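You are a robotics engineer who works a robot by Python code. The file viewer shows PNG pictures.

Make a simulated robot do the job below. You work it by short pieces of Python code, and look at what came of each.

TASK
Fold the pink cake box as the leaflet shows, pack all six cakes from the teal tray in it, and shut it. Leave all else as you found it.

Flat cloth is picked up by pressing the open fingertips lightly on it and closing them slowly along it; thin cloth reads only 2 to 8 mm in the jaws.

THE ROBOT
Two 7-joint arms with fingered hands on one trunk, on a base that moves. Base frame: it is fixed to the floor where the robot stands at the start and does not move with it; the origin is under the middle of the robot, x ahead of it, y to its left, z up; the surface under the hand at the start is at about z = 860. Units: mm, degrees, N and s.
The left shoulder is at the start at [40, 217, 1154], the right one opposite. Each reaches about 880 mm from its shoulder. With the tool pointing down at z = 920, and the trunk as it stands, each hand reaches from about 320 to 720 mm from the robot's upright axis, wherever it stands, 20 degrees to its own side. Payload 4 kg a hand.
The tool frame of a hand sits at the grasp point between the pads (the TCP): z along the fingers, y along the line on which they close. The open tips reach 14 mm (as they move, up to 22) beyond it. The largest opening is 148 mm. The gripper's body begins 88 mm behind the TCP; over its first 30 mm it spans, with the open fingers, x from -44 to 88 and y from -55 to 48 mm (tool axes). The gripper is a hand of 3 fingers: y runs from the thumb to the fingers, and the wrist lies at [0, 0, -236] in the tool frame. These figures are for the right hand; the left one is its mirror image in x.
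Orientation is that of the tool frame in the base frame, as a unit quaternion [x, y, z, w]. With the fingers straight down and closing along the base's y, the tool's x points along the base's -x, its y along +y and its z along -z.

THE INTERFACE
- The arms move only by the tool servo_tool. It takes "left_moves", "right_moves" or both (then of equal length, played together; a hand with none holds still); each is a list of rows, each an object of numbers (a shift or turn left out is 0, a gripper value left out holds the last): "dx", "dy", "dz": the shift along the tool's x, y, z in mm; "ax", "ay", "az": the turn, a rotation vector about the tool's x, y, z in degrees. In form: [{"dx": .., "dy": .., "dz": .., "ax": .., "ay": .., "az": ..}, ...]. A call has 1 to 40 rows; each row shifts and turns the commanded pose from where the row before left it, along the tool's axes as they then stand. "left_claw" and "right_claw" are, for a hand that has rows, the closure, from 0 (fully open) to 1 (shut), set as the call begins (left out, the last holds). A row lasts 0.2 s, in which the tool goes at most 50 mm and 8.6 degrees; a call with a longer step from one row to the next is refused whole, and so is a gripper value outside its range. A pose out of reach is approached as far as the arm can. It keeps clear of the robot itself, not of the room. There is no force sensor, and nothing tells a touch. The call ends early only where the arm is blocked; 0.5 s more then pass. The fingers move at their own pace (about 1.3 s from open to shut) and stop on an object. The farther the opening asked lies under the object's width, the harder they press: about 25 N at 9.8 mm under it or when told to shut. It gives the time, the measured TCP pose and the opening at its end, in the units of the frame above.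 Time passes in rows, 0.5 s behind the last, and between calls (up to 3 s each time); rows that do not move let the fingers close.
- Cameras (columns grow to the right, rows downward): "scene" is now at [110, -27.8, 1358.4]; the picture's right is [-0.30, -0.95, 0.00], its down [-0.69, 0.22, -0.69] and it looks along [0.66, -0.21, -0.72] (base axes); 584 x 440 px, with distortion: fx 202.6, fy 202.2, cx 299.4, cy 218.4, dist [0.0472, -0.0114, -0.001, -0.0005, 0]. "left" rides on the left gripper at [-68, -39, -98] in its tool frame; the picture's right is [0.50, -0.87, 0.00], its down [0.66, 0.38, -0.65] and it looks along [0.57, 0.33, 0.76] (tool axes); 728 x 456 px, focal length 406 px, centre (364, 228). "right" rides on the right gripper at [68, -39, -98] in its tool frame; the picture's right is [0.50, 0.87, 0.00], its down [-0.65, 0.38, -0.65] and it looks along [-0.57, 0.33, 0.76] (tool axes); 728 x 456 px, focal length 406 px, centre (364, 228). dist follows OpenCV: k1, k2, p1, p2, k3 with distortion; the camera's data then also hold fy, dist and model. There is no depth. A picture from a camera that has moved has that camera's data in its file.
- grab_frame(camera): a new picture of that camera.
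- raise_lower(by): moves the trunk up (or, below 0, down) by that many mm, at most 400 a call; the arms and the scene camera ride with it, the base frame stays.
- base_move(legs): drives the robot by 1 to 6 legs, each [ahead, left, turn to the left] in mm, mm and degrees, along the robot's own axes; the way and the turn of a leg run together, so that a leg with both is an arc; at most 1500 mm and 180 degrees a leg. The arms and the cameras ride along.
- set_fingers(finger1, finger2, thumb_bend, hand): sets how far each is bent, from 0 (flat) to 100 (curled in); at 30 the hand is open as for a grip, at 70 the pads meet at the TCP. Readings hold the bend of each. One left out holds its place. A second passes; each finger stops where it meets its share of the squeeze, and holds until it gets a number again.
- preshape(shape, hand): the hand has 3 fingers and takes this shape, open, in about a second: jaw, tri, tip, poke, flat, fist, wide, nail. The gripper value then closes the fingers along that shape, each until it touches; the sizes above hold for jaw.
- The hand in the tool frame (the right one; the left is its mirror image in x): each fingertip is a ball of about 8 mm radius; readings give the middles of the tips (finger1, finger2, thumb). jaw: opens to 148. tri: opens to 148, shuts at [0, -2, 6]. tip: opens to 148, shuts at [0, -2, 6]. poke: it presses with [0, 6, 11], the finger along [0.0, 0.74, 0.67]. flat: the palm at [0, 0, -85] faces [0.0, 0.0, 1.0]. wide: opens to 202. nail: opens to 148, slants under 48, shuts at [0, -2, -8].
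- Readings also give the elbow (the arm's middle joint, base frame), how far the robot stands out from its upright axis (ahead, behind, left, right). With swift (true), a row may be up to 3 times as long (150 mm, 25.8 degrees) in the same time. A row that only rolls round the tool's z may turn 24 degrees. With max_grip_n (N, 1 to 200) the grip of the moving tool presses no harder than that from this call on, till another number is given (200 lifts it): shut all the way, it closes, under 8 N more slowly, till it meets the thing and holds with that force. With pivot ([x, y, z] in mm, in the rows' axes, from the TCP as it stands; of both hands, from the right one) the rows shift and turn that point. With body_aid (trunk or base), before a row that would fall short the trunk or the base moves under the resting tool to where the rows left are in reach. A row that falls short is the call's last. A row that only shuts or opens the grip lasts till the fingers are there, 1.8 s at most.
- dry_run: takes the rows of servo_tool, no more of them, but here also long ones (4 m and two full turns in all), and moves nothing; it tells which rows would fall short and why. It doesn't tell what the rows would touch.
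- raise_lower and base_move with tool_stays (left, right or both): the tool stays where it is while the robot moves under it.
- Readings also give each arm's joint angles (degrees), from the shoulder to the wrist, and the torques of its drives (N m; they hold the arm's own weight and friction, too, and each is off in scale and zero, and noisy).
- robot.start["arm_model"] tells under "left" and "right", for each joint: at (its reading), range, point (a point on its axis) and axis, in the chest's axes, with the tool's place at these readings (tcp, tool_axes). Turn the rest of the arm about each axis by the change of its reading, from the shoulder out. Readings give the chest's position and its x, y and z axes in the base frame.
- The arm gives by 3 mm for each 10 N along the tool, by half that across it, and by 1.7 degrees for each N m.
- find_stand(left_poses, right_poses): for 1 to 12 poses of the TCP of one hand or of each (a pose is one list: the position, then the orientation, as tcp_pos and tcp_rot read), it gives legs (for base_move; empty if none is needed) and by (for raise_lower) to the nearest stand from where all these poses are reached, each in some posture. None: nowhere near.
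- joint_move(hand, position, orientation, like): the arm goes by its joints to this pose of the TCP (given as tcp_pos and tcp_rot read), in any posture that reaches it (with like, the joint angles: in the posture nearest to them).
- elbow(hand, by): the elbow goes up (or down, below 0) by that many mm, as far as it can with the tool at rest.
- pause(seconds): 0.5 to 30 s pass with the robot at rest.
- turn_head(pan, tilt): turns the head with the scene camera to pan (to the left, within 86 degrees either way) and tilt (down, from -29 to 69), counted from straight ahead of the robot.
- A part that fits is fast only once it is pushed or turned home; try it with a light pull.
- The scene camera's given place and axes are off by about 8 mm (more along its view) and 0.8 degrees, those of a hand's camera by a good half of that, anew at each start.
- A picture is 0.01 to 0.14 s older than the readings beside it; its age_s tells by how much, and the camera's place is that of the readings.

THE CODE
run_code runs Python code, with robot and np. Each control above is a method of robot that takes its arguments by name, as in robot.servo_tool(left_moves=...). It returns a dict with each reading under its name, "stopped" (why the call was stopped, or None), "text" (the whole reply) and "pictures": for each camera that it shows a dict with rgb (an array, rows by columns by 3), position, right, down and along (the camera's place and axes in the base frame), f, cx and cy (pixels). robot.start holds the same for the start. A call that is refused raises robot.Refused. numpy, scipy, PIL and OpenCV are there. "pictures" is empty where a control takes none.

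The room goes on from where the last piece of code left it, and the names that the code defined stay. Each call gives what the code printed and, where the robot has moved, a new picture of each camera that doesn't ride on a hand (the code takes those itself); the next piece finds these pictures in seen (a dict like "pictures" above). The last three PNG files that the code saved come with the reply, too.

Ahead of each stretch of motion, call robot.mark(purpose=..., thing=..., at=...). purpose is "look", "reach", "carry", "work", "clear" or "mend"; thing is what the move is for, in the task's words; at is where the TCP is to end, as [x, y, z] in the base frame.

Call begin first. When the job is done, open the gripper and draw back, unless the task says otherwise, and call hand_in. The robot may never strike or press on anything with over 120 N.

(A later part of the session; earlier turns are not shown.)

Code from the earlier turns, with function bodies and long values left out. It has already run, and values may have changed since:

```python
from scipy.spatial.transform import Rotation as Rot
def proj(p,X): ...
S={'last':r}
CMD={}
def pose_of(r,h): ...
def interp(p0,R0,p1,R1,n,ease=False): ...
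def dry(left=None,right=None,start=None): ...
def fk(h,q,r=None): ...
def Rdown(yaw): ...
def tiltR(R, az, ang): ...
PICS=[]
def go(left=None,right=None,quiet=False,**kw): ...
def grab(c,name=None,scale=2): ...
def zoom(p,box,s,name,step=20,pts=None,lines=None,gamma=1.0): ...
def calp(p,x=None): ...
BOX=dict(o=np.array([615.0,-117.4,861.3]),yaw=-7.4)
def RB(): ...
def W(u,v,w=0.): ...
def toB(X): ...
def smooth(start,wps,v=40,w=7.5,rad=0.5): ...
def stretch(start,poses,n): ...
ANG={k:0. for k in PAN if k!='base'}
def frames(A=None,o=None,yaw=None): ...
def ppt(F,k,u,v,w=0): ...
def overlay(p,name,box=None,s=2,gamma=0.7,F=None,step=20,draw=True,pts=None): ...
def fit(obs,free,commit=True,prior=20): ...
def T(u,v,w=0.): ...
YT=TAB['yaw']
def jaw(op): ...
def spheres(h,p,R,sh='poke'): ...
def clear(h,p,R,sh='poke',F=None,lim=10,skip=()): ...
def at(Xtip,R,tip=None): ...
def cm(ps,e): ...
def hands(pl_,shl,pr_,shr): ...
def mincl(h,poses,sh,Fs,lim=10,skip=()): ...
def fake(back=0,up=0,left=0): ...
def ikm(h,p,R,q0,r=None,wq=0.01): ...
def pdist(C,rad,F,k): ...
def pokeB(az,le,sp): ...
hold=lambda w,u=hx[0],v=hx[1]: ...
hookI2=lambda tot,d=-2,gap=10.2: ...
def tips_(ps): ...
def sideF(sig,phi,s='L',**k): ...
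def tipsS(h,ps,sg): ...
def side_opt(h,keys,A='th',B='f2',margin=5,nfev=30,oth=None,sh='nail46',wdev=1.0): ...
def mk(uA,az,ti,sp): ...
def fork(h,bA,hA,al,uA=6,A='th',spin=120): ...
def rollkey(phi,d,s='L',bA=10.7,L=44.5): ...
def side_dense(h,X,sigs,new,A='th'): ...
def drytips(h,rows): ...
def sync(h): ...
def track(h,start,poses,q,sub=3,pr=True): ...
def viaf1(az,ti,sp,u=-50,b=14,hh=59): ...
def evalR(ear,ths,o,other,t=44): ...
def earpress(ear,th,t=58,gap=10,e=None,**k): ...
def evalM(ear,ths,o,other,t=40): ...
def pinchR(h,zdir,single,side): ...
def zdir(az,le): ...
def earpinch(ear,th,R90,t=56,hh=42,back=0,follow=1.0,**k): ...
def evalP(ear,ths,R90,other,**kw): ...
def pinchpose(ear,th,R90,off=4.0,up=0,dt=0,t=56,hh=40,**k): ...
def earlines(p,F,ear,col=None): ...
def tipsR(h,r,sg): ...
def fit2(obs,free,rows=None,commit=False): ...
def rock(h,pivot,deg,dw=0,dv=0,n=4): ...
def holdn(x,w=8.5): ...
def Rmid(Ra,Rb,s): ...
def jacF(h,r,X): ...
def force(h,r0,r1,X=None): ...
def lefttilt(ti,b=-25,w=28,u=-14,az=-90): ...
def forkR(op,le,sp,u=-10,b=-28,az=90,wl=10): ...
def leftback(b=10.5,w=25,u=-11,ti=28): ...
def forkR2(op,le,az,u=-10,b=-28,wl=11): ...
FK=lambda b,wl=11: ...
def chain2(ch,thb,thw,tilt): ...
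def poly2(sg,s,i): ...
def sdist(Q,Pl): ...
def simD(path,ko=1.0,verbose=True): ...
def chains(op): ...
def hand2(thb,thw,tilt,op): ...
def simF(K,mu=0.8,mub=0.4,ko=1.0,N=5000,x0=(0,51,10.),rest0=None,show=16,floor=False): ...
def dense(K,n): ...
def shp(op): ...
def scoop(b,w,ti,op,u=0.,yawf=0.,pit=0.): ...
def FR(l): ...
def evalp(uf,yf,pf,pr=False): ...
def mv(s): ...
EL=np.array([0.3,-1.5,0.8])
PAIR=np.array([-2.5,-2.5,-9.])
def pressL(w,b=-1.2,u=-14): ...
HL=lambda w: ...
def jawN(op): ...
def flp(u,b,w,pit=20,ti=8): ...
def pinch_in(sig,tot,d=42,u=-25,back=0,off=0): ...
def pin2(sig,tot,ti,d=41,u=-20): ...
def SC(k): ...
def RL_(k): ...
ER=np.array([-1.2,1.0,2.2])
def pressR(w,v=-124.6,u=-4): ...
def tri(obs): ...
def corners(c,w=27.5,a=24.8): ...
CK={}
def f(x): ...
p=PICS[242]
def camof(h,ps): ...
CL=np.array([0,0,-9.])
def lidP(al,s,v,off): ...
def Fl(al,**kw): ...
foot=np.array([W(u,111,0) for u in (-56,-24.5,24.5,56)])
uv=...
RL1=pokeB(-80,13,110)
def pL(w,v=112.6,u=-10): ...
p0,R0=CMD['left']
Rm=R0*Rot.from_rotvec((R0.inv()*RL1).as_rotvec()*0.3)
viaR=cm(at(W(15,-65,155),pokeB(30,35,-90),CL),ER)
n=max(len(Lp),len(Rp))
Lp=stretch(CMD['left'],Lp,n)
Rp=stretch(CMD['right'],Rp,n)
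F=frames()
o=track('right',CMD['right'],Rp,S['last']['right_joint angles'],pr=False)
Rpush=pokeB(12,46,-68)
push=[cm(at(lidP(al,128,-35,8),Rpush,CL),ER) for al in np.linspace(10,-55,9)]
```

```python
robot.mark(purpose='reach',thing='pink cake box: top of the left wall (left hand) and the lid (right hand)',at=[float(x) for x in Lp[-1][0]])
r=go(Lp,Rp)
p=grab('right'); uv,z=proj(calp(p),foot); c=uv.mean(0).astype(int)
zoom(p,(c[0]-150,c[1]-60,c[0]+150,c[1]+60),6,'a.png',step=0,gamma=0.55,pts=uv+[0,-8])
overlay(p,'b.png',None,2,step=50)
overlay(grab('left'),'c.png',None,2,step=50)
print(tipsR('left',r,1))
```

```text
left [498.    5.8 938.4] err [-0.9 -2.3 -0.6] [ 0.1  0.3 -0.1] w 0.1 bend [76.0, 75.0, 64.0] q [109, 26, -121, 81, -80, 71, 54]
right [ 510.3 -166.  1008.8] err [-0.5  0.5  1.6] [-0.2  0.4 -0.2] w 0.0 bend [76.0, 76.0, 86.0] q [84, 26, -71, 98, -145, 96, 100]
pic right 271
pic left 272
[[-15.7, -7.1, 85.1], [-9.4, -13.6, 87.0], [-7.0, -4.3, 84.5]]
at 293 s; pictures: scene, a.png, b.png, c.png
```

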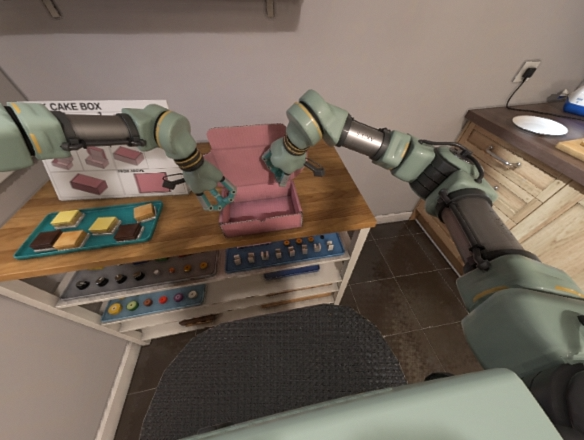

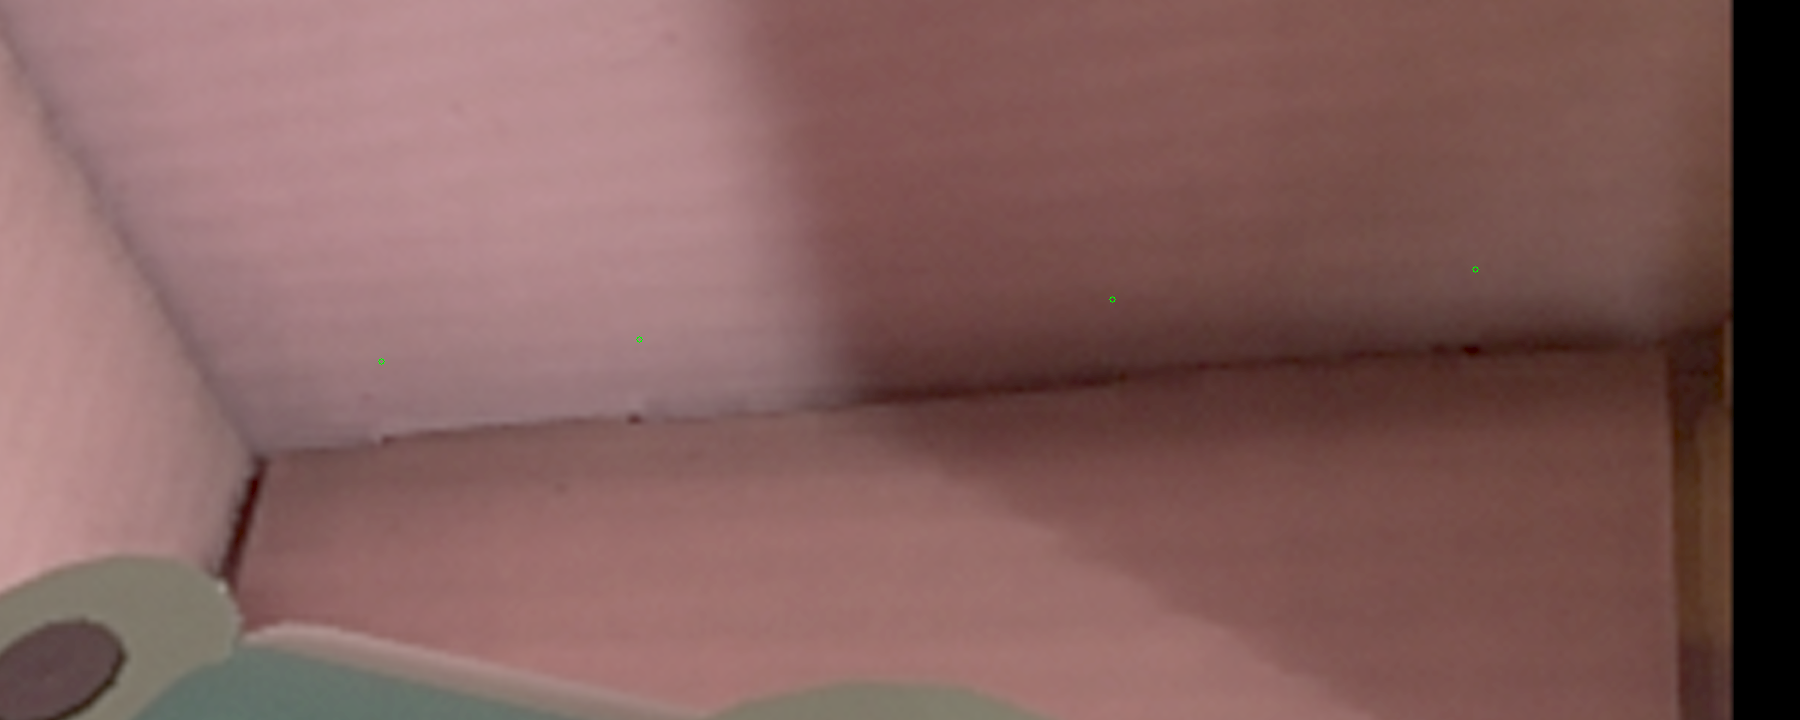

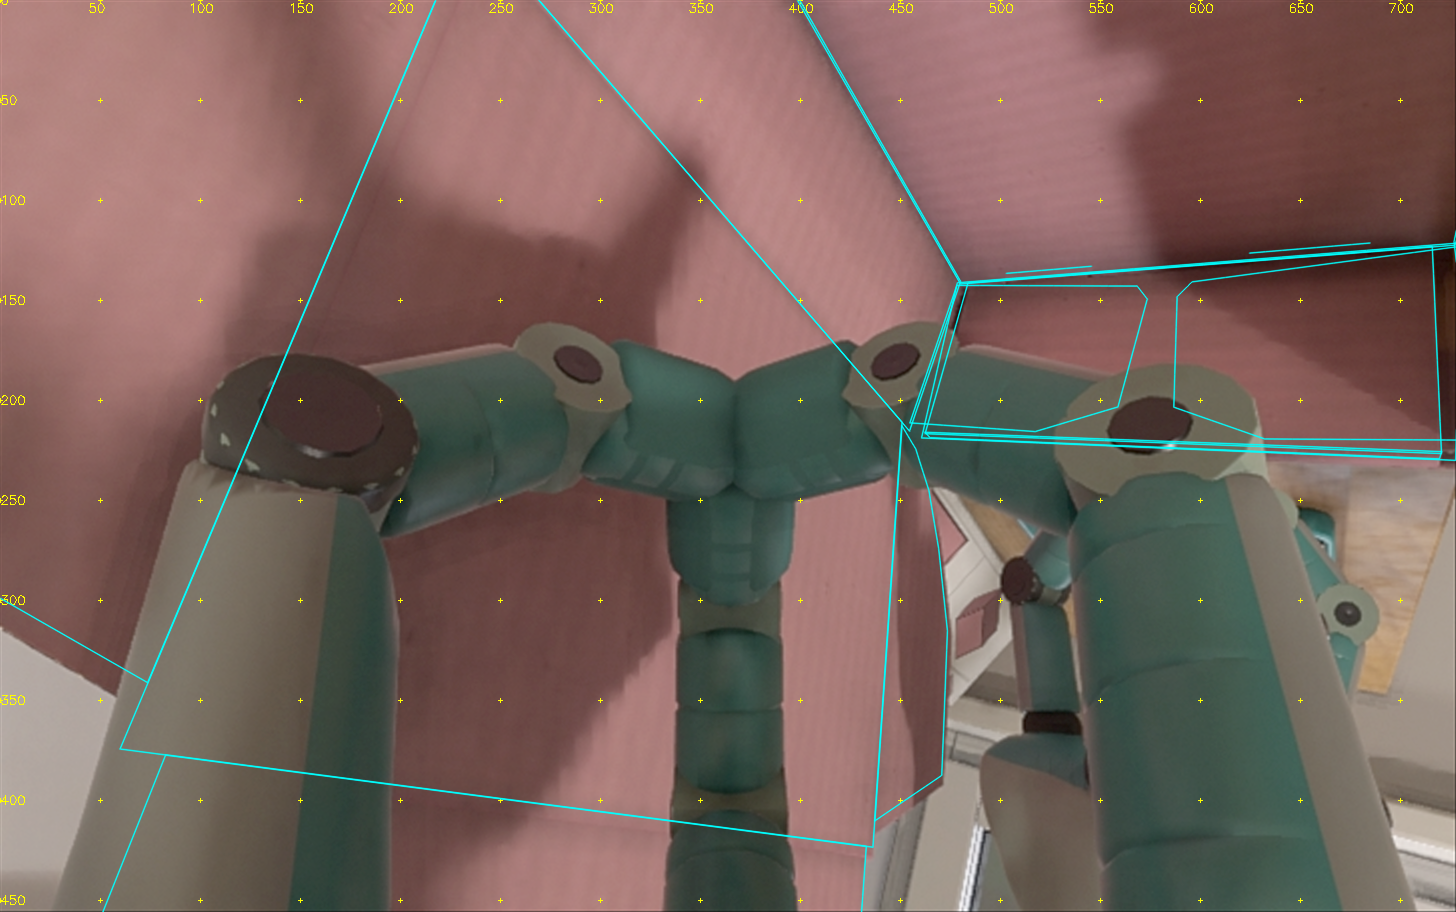

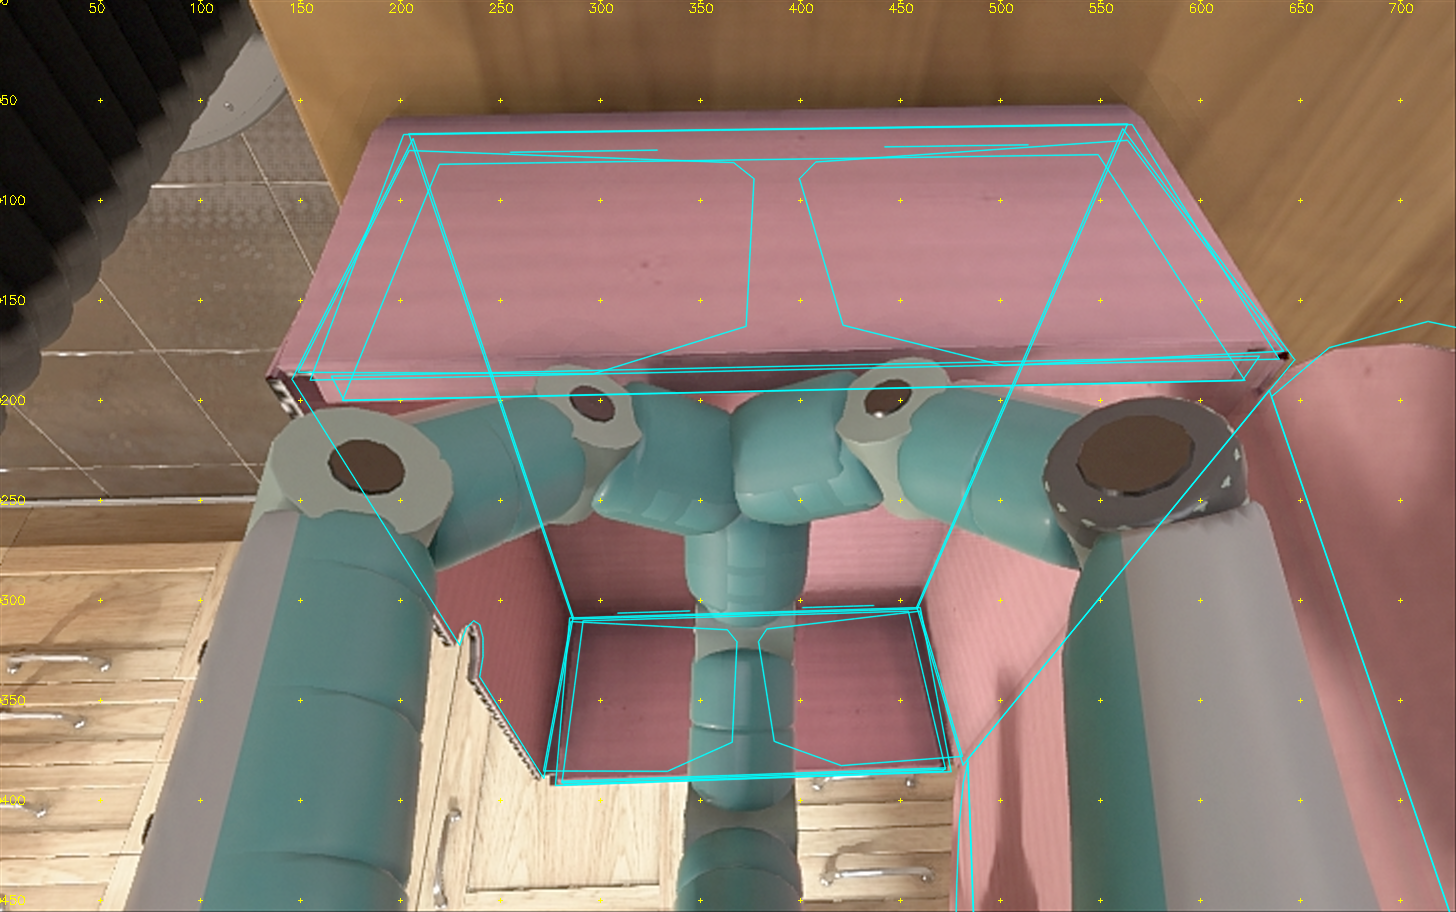

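```python
def touchL(al,s,v,R,h='right',sh='nail0',extra=0):
    F=Fl(al); off=30
    for _ in range(6):
        ps=at(lidP(al,s,v,off),R,CL); nm,C,rad=spheres(h,*ps,sh); q=(C-F['lid'][1])@F['lid'][0]
        d=np.where(np.array(nm)=='x',99,pdist(C,rad,F,'lid')); off-=d.min()
    ps=at(lidP(al,s,v,off+extra),R,CL); i=d.argmin()
    return ps,off,nm[i],q[i].round()
for R_,s in [(pokeB(15,50,-72),100),(pokeB(20,52,-70),100),(pokeB(20,55,-68),105)]:
    for al in (10,-10,-30,-55):
        ps,off,n_,q=touchL(al,s,-35,R_); c=clear('right',*ps,'nail0',F=Fl(al),lim=30,skip=('lid',)); print(al,round(off),n_,q,min(c.items(),key=lambda a:a[1]) if c else None)
    o=track('right',CMD['right'],[touchL(10,s,-35,R_)[0],touchL(-55,s,-35,R_)[0]],S['last']['right_joint angles'],sub=6)
```

```text
10 16 th0 [255. -61.   9.] ('tuck:th1', 11.0)
-10 12 th0 [257. -61.   8.] ('tuck:th1', 19.0)
-30 11 th0 [248. -42.   9.] ('tuck:th1', 26.6)
-55 11 f10 [237. -35.   9.] None
(15, 50, -72) [85, 22, -80, 100, -164, 90, 110] 0.0 [ 250. -416. 1129.]
(15, 50, -72) [81, 13, -75, 69, -155, 71, 98] 0.0 [ 268. -360. 1107.]
10 19 th0 [256. -60.   8.] ('tuck:th1', 9.8)
-10 14 th0 [258. -60.   8.] ('tuck:th1', 17.0)
-30 12 th0 [248. -41.   8.] ('tuck:th1', 24.0)
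-55 11 f10 [237. -35.   9.] ('tuck:th0', 29.2)
(20, 52, -70) [81, 24, -76, 102, -164, 86, 103] 0.0 [ 242. -427. 1109.]
(20, 52, -70) [79, 14, -72, 70, -154, 67, 90] 0.0 [ 262. -371. 1093.]
10 19 th0 [261. -60.   8.] ('tuck:th1', 7.8)
-10 14 th0 [264. -60.   9.] ('tuck:th1', 14.6)
-30 11 th0 [253. -41.   8.] ('tuck:th1', 20.1)
-55 12 f10 [242. -35.   9.] ('tuck:th0', 25.3)
(20, 55, -68) [85, 25, -82, 104, -164, 81, 109] 0.1 [ 240. -436. 1129.]
(20, 55, -68) [82, 16, -79, 71, -152, 60, 96] 0.0 [ 262. -379. 1107.]
at 293 s; pictures: none, as the robot has not moved
```

```python
R_=pokeB(15,42,-73); s=95
als=np.linspace(10,-55,9); push=[]
for al in als:
    ps,off,n_,q=touchL(al,s,-35,R_); c=clear('right',*ps,'nail0',F=Fl(al),lim=30,skip=('lid',)); print(round(al),round(off),n_,q,min(c.items(),key=lambda a:a[1]) if c else None); push.append(cm(ps,ER))
pre=cm(touchL(10,s,-38,R_,extra=12)[0],ER)
Rp=smooth(CMD['right'],[pre+(15,)]+[a+(15,) for a in push],w=6)
print(len(Rp),mincl('right',Rp[:3],'nail0',Fl(10),lim=12))
dry(right=Rp); _=track('right',CMD['right'],Rp[::3],S['last']['right_joint angles'],sub=4)
```

```text
10 18 th0 [250. -61.   9.] ('tuck:f21', 9.2)
2 16 th0 [251. -61.   9.] ('tuck:th1', 13.6)
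-6 14 th0 [252. -61.   8.] ('tuck:th1', 16.6)
-14 13 th0 [253. -61.   9.] ('tuck:th1', 20.0)
-22 12 th0 [242. -42.   9.] ('tuck:th1', 24.3)
-31 11 th0 [242. -42.   9.] ('tuck:th1', 28.2)
-39 11 th0 [243. -42.   9.] None
-47 10 th0 [243. -42.   8.] None
-55 10 th0 [243. -42.   8.] None
12 {'lid:th0': 8.0, 'lid:th1': 8.0, 'lid:th2': 11.6, 'lid:f20': 11.0, 'lid:f21': 11.0}
every row is in reach
right fingertips at the last pose, as now bent (base frame): [[641.0, -155.0, 988.0], [649.0, -150.0, 994.0], [650.0, -161.0, 993.0]]
(26, 36, -86) [83, 25, -72, 98, -147, 95, 100] 0.0 [ 239. -435. 1124.]
(15, 42, -73) [86, 19, -77, 93, -157, 93, 102] 0.0 [ 256. -401. 1133.]
(15, 42, -73) [85, 16, -75, 80, -153, 88, 96] 0.0 [ 264. -379. 1133.]
(15, 42, -73) [84, 11, -74, 67, -151, 81, 90] 0.0 [ 271. -353. 1124.]
at 293 s; pictures: scene
```

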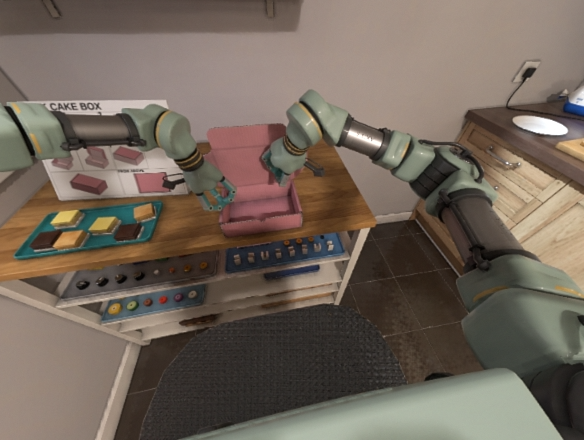

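```python
r0=S['last']
Lp=interp(*CMD['left'],*pL(70.5,v=115.8),4,ease=True)
Rp=[CMD['right']]+Rp
robot.mark(purpose='work',thing='lid of the pink cake box: push it open, left wall held',at=[float(x) for x in Rp[-1][0]])
r=go(Lp,Rp)
force('left',r0,r); print(tipsR('left',r,1))
overlay(grab('scene'),'a.png',(170,90,350,260),7,F=Fl(-55))
overlay(grab('left'),'b.png',None,2,step=50,F=Fl(-55))
overlay(grab('right'),'c.png',None,2,step=50,F=Fl(-55))
```

```text
left [500.3   8.8 930.9] err [ 1.  -2.4  7.4] [ 0.1 -0.2 -0.2] w 0.1 bend [76.0, 75.0, 64.0] q [108, 26, -122, 81, -81, 70, 54]
right [ 650.8 -154.3  985.4] err [-2.8 -0.5  2. ] [-0.1 -0.  -0.3] w 0.0 bend [76.0, 76.0, 86.0] q [86, 10, -79, 62, -145, 74, 92]
left pushes with (box frame) [  1.2   1.1 -12.4] res [ 0.41 -0.42 -0.16  0.16 -0.03 -0.    0.  ]
[[-13.8, -3.9, 77.6], [-7.6, -10.4, 79.5], [-5.1, -1.1, 77.0]]
pic scene 273
pic left 274
pic right 275
at 296 s; pictures: scene, a.png, b.png, c.png
```

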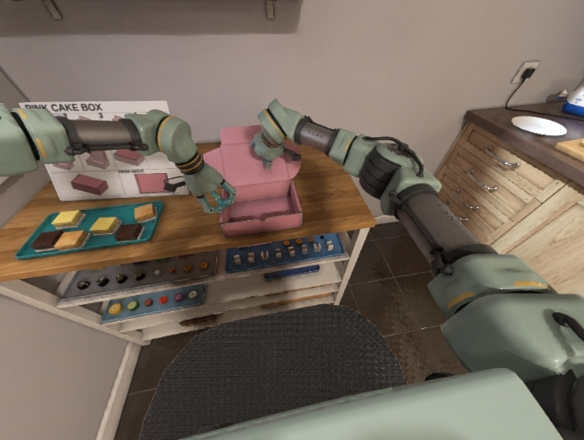

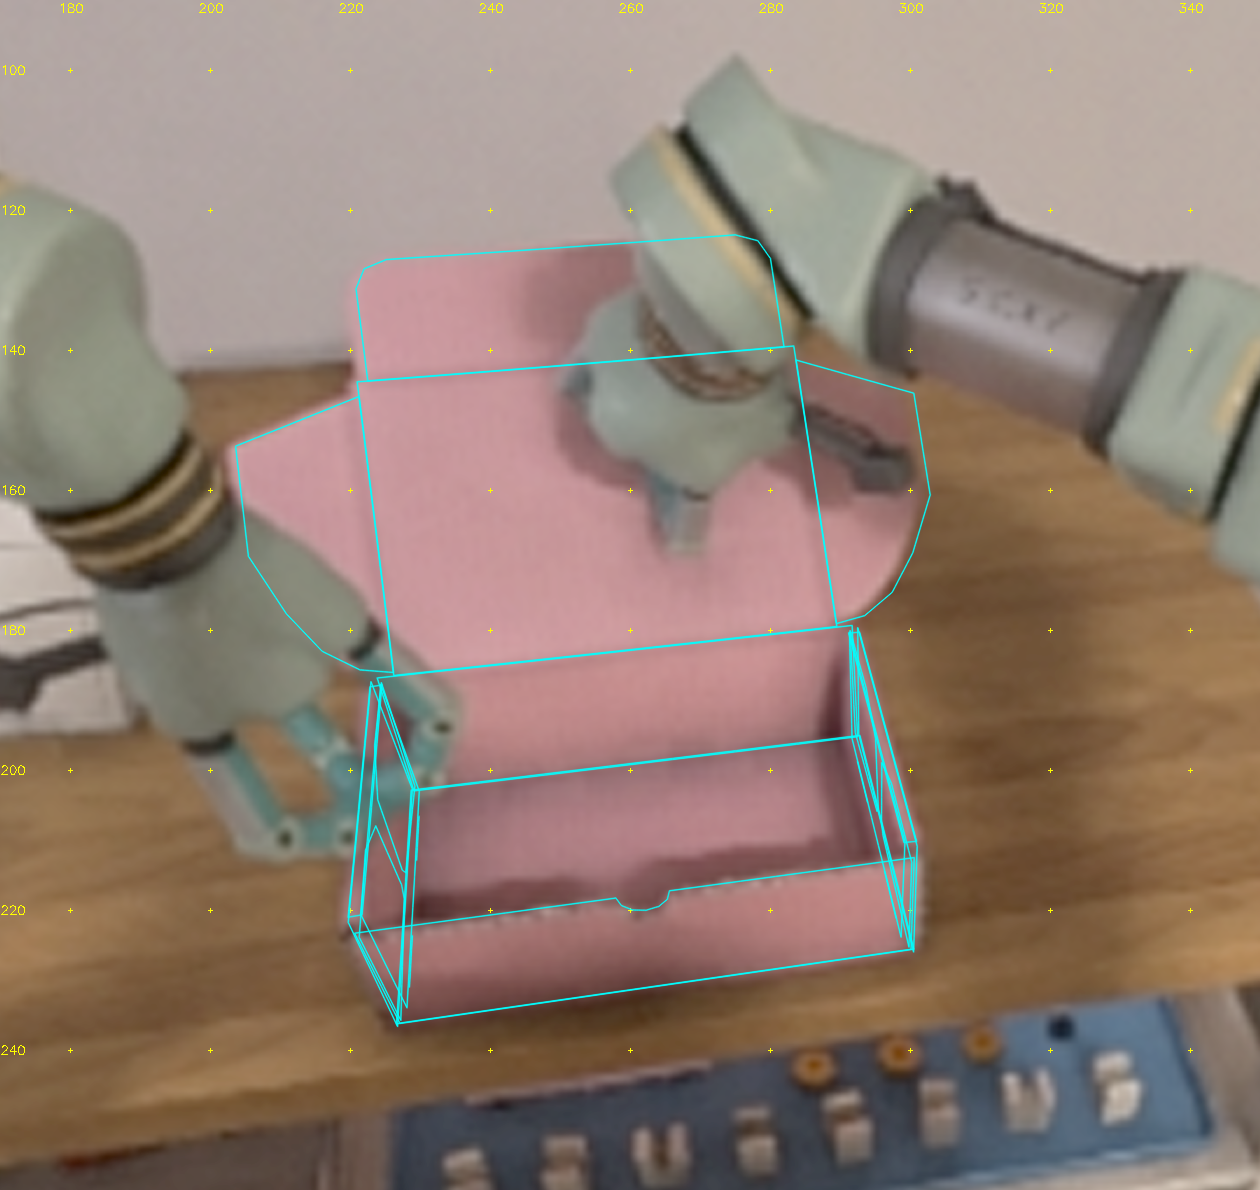

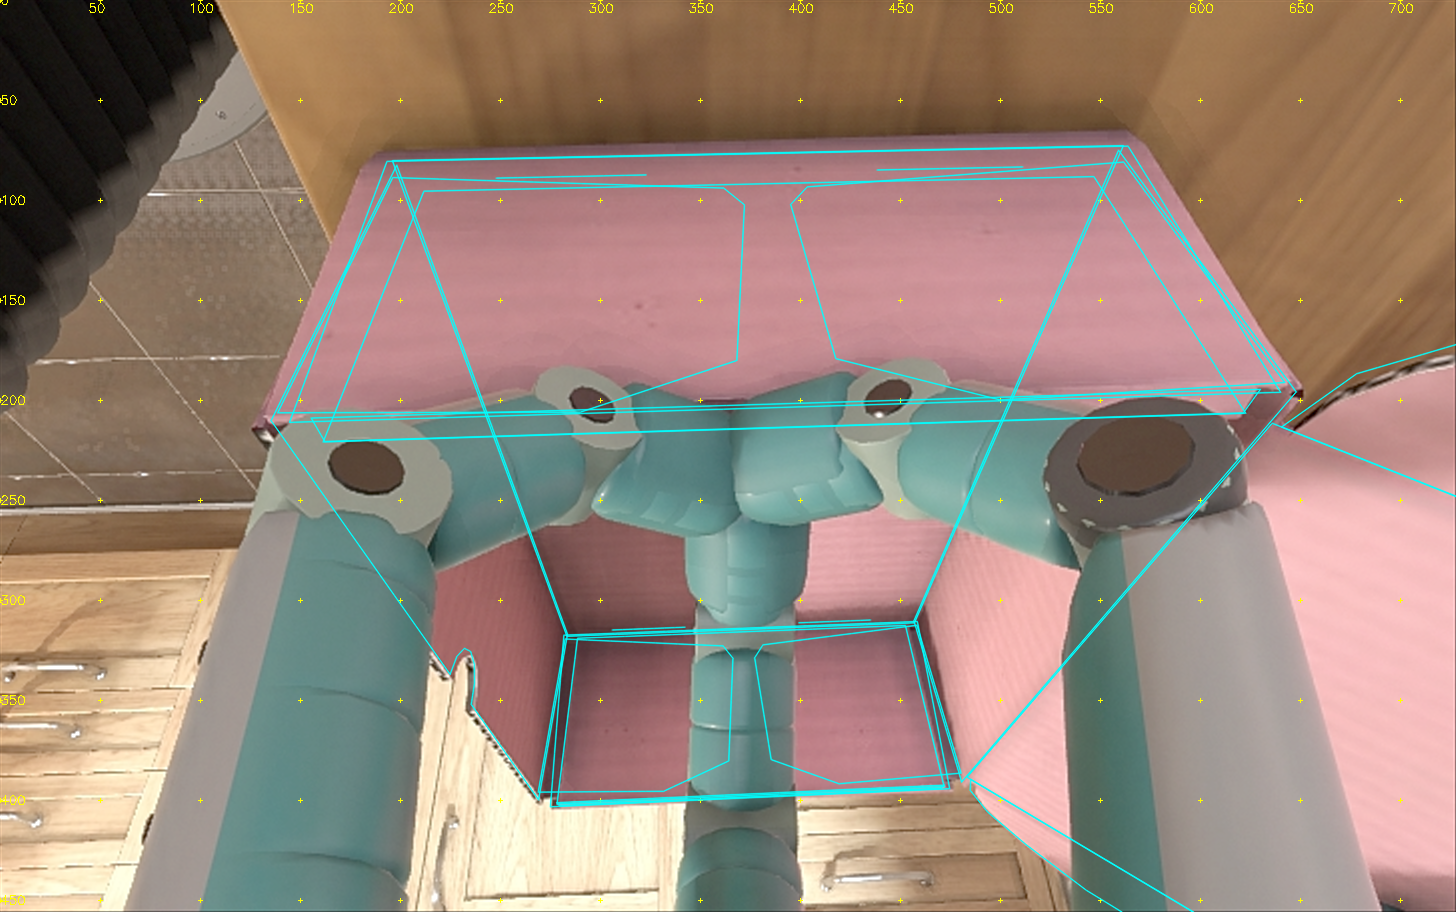

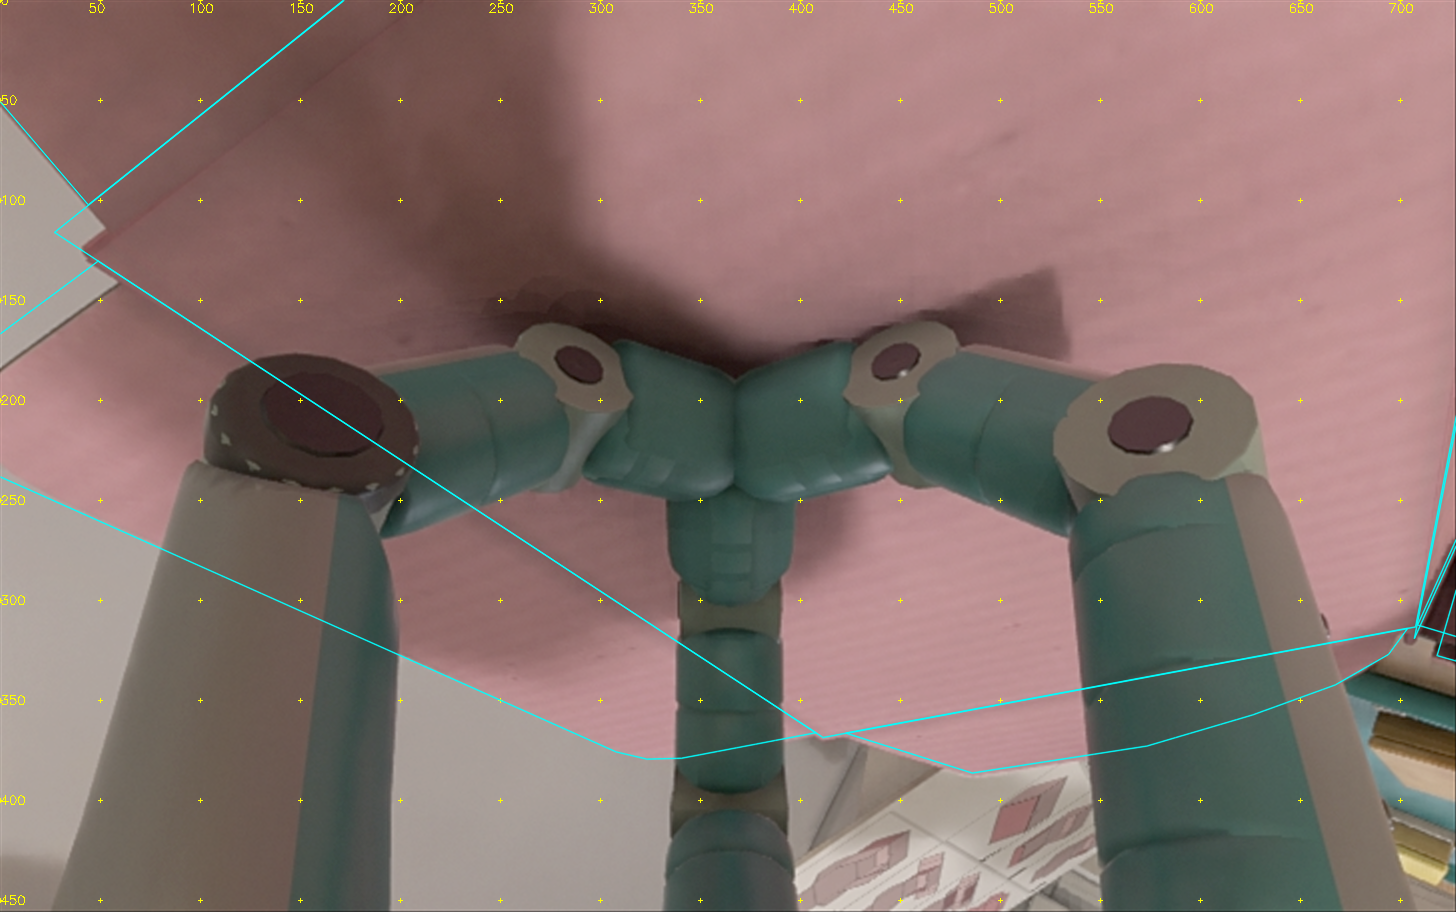

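```python
more=[cm(touchL(al,95,-35,R_)[0],ER) for al in (-60,-64)]
back=[cm(touchL(al,s_,v_,R2)[0],ER) for al,s_,v_,R2 in [(-58,95,-35,R_),(-47,95,-35,R_),(-35,95,-36,R_),(-22,95,-38,R_),(-9,95,-42,R_),(4,95,-52,pokeB(19,42,-77)),(16,95,-68,pokeB(25,42,-83))]]
Rp=more+back
dry(right=Rp)
robot.mark(purpose='work',thing='lid of the pink cake box: push it open and ease off',at=[float(x) for x in Rp[-1][0]])
r=go(right=Rp)
overlay(grab('scene'),'a.png',(170,90,350,260),7,F=Fl(-18))
overlay(grab('left'),'b.png',None,2,step=50,F=Fl(-18))
overlay(grab('right'),'c.png',None,2,step=50,F=Fl(-18))
```

```text
every row is in reach
right fingertips at the last pose, as now bent (base frame): [[521.0, -173.0, 1011.0], [529.0, -169.0, 1018.0], [530.0, -180.0, 1015.0]]
left [500.3   8.9 930.9] err [ 1.  -2.3  7.4] [-0.  -0.2 -0.1] w 0.1 bend [76.0, 75.0, 64.0] q [108, 26, -122, 81, -81, 70, 54]
right [ 532.7 -172.9 1009.8] err [-0.5 -0.8  3.1] [-0.1  0.1 -0.4] w 0.0 bend [76.0, 76.0, 86.0] q [86, 28, -78, 100, -147, 84, 107]
pic scene 276
pic left 277
pic right 278
at 298 s; pictures: scene, a.png, b.png, c.png
```

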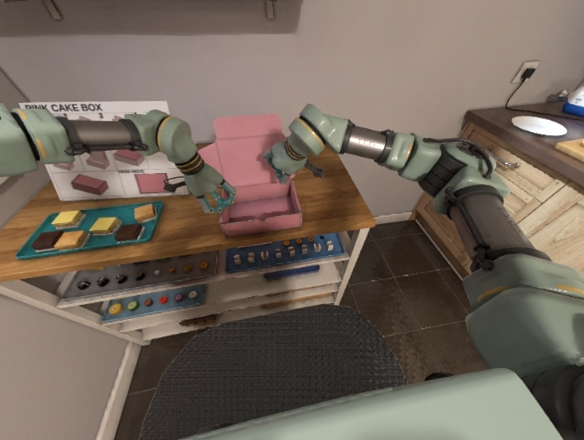

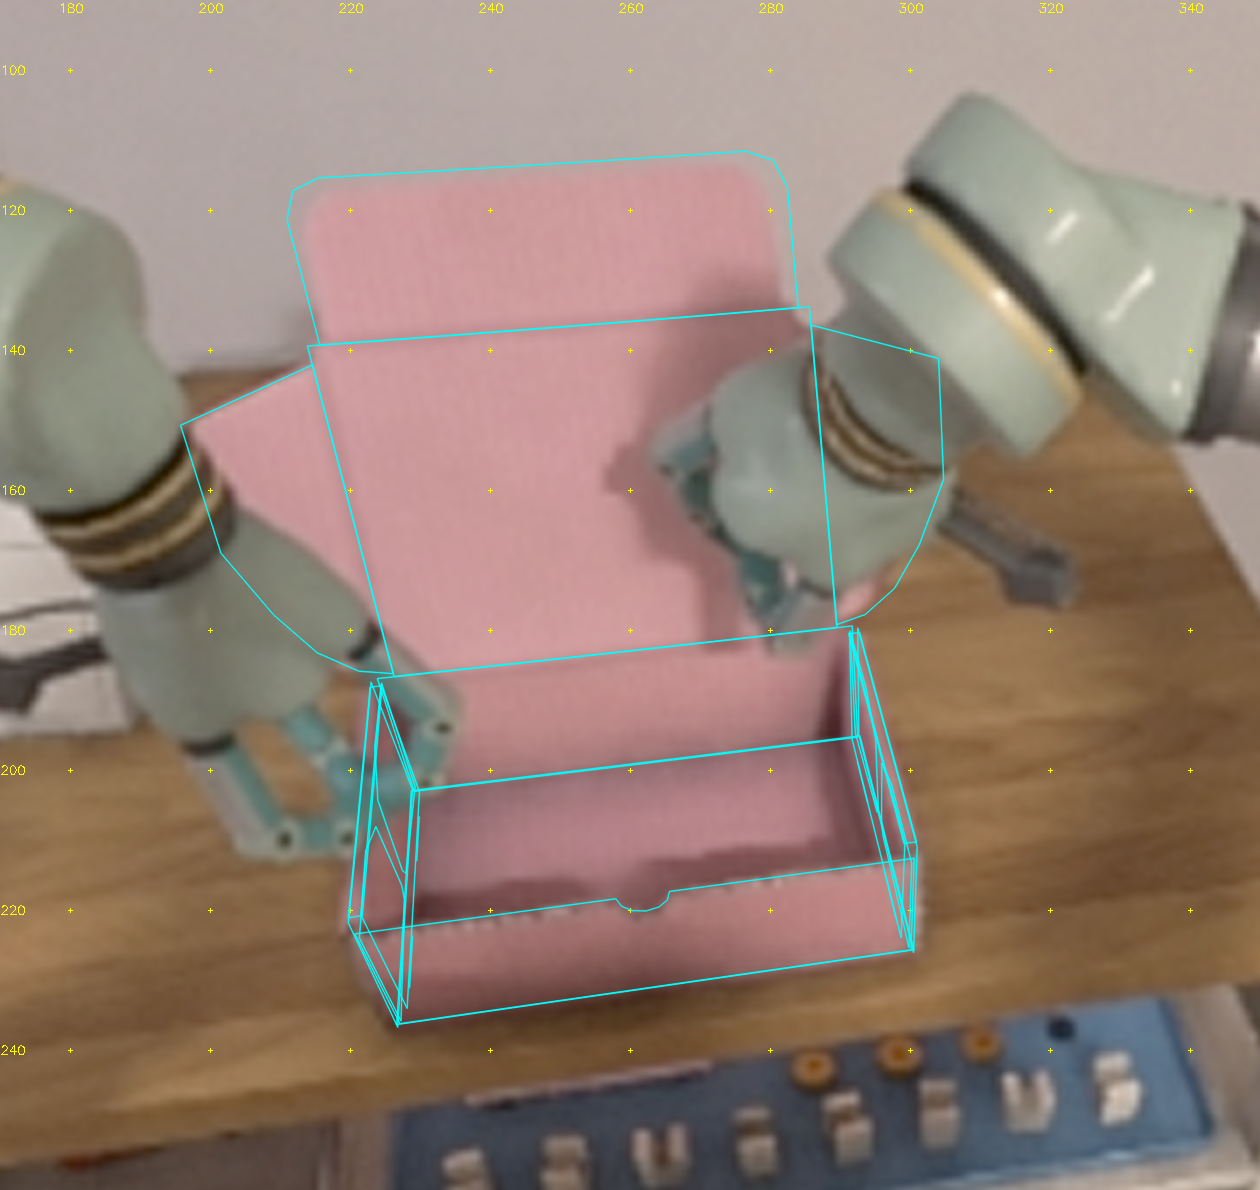

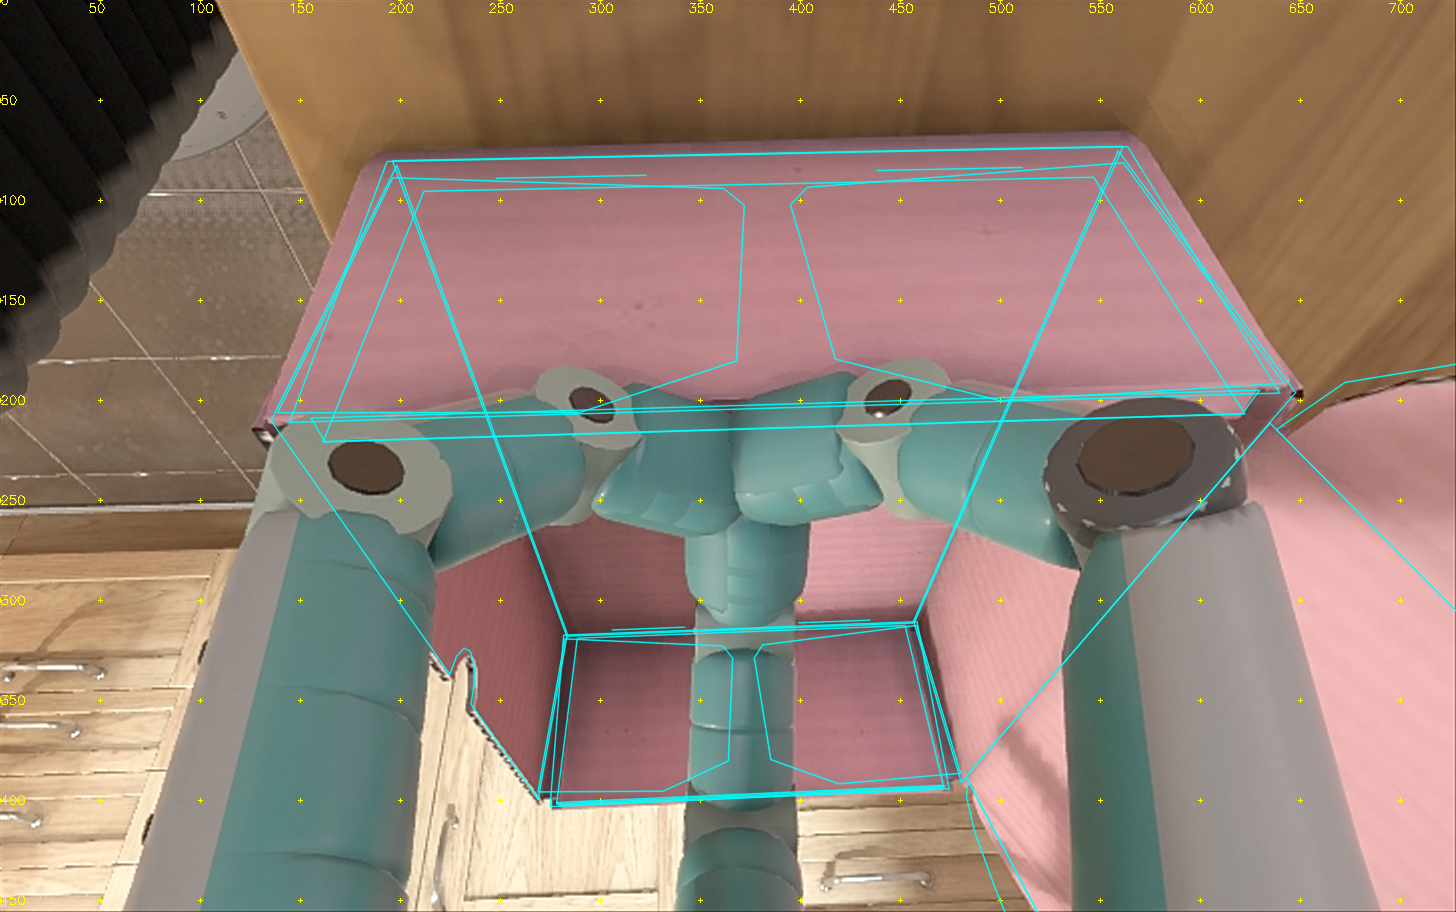

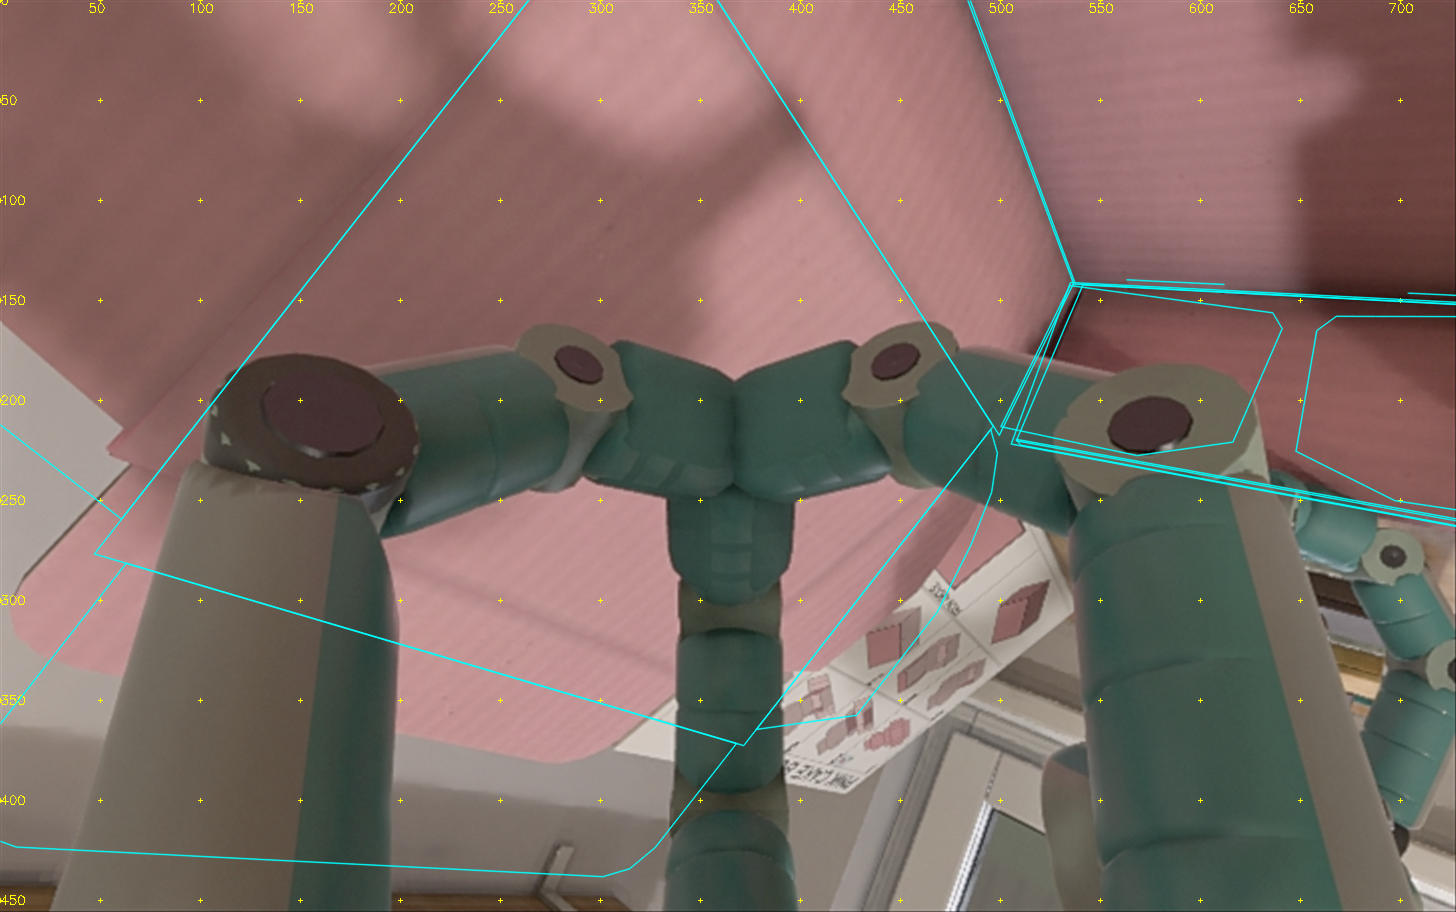

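```python
fit({278:{('lid',292.5,-107):(54,226),('tuck',292.5,-102):(65,231)},276:{('tuck',354,86):(218,117),('tuck',354,-86):(275,113),'Lfa':(198,151.5)}},['lid'])
print('alpha',ANG['B']+ANG['lid']-90)
def jw(rt,rf): return dict(th=jaw(2*(rt-8))['th'],f=jaw(2*(rf-8))['f'])
def cake_d(C,rad,X,yaw,h=26.3):
    q=Rot.from_euler('z',-yaw,degrees=True).apply(C-X)
    def bx(a,hh): 
        d=np.c_[np.abs(q[:,:2])-a,q[:,2]-hh]; return np.linalg.norm(np.maximum(d,0),axis=1)+np.minimum(d.max(1),0)
    return np.minimum(bx(25,h),bx(26.6,8))-rad
def grip(X,thyaw,yc,hz=17,tx=0,ty=0):
    """X: middle of the cake's underside; thyaw: base-frame azimuth of the thumb; yc: cake middle along tool y; tx,ty: fingers swing toward the thumb's left / toward the thumb"""
    R=Rdown(thyaw+90); R=tiltR(tiltR(R,thyaw,ty),thyaw+90,tx)
    return (np.array(X)+[0,0,hz]-R.apply([0,yc,6]),R)
GB=dict(yc=10,open=(28.5,42.5),shut=(23,38.1)); GF=dict(yc=-23.2,open=(60,23),shut=(56.2,19.6))
PL=[('Y2',GB,(46,0),180,0,-0),('O2',GB,(-43,-58),0,-9,0),('C2',GB,(-43,58),0,9,0),('C1',GF,(33,58),0,8,2),('O1',GF,(33,-58),0,-8,2),('Y1',GF,(-32,0),180,0,2)]
def chk(PL,F=None):
    F=F or frames(); done=[]
    for nm_,G,(u,v),th,tx,ty in PL:
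        ps=grip(W(u,v,0),BOX['yaw']+th,G['yc'],17,tx,ty); sh=jw(*G['open']); nm,C,rad=spheres('left',*ps,sh)
        c=clear('left',*ps,sh,F=F,lim=7,skip=('oL','oR','eFL','eFR','eBL','eBR','sL','sR')); c={k:v_ for k,v_ in c.items() if not k.startswith('table')}
        oc={}
        for k,X in done:
            d=cake_d(C,rad,X,BOX['yaw']); 
            if d.min()<8: oc[k]=(round(d.min(),1),nm[d.argmin()])
        print(nm_,c,oc,'tip w',[round(toB(C[i])[2],1) for i in range(len(nm)) if nm[i] in('th0','f10','f20') and nm[i-1]!=nm[i]])
        done.append((nm_,W(u,v,0)))
chk(PL)
rf=fake(back=-135,left=87)
q=np.array(S['last']['left_joint angles'])
picks={'Y2':90,'O2':0,'C2':0,'C1':0,'O1':90,'Y1':90}
for nm_,G,(u,v),th,tx,ty in PL:
    c=CK[nm_]; a=grip(T(c[0],c[1],1.2),YT+c[2]+picks[nm_],G['yc'],17,tx,ty); b=grip(W(u,v,0),BOX['yaw']+th,G['yc'],17,tx,ty)
    for ps in (a,b):
        q,e=ikm('left',*ps,q,rf); print(nm_,q.round().astype(int).tolist(),round(e,1),fk('left',q,rf)[2][3].round())
```

```text
res [-2.5, -0.2, -1.4, -0.1, 0.5, -0.6, 0.5, -0.2, 0.2, -1.6]
[ 497.4 -101.2  861.8] -6.58 {'F': np.float64(84.9), 'eFL': 90, 'eFR': 90, 'B': np.float64(84.7), 'eBL': 90, 'eBR': 90, 'lid': np.float64(-25.4), 'fR': np.float64(-6.5), 'oL': 89, 'sL': 88, 'iL': 92, 'oR': 89, 'sR': 88, 'iR': 92}
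alpha -30.639077024041853
Y2 {} {} tip w [np.float64(17.0), np.float64(17.0), np.float64(17.0)]
O2 {'base:f10': 2.7, 'iR:f20': 2.1, 'iR:f21': 2.1, 'iR:f22': 2.9} {} tip w [np.float64(17.0), np.float64(11.2), np.float64(22.8)]
C2 {'base:f20': 2.7, 'iL:f10': 2.1, 'iL:f11': 2.1, 'iL:f12': 2.9} {} tip w [np.float64(17.0), np.float64(22.8), np.float64(11.2)]
C1 {'base:f20': 4.5, 'B:th0': -1.0, 'B:th1': 1.8, 'B:th2': 3.6, 'lid:th1': 3.5, 'lid:th2': 3.5, 'iL:f11': 3.5, 'iL:f12': 3.5} {'C2': (np.float64(3.4), 'f10')} tip w [np.float64(18.3), np.float64(18.6), np.float64(13.0)]
O1 {'base:f10': 4.5, 'B:th0': -1.0, 'B:th1': 1.8, 'B:th2': 3.6, 'lid:th1': 3.5, 'lid:th2': 3.5, 'iR:f21': 3.5, 'iR:f22': 3.5} {'O2': (np.float64(3.4), 'f20')} tip w [np.float64(18.3), np.float64(13.0), np.float64(18.6)]
Y1 {'F:th0': -0.0, 'F:th1': 2.7} {'Y2': (np.float64(4.8), 'f10'), 'C1': (np.float64(-4.9), 'f20'), 'O1': (np.float64(-4.9), 'f10')} tip w [np.float64(18.3), np.float64(15.8), np.float64(15.8)]
Y2 [109, 61, -124, 96, -107, 85, 92] 0.0 [ 347.  513. 1204.]
Y2 [78, -11, -67, 46, -164, 141, 172] 67.2 [ 446.   92. 1091.]
O2 [73, 53, -71, 92, -129, 108, 24] 0.0 [ 383.  475. 1093.]
O2 [77, 0, -80, 91, -140, 111, 53] 0.0 [ 463.  158. 1074.]
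C2 [86, 55, -92, 112, -137, 115, 19] 0.0 [ 379.  486. 1138.]
C2 [84, 7, -89, 98, -139, 125, 48] 0.0 [ 477.  202. 1115.]
C1 [85, 78, -90, 99, -133, 104, -10] 0.0 [ 264.  569. 1144.]
C1 [84, 7, -89, 91, -140, 121, 43] 0.0 [ 477.  201. 1119.]
O1 [72, 76, -76, 110, -132, 101, 94] 0.0 [ 271.  564. 1126.]
O1 [84, -1, -88, 82, -128, 99, 54] 0.0 [ 469.  152. 1116.]
Y1 [84, 60, -87, 72, -128, 106, 69] 0.0 [ 359.  506. 1134.]
Y1 [76, -8, -68, 56, -164, 149, 172] 80.6 [ 450.  109. 1078.]
at 298 s; pictures: none, as the robot has not moved
```

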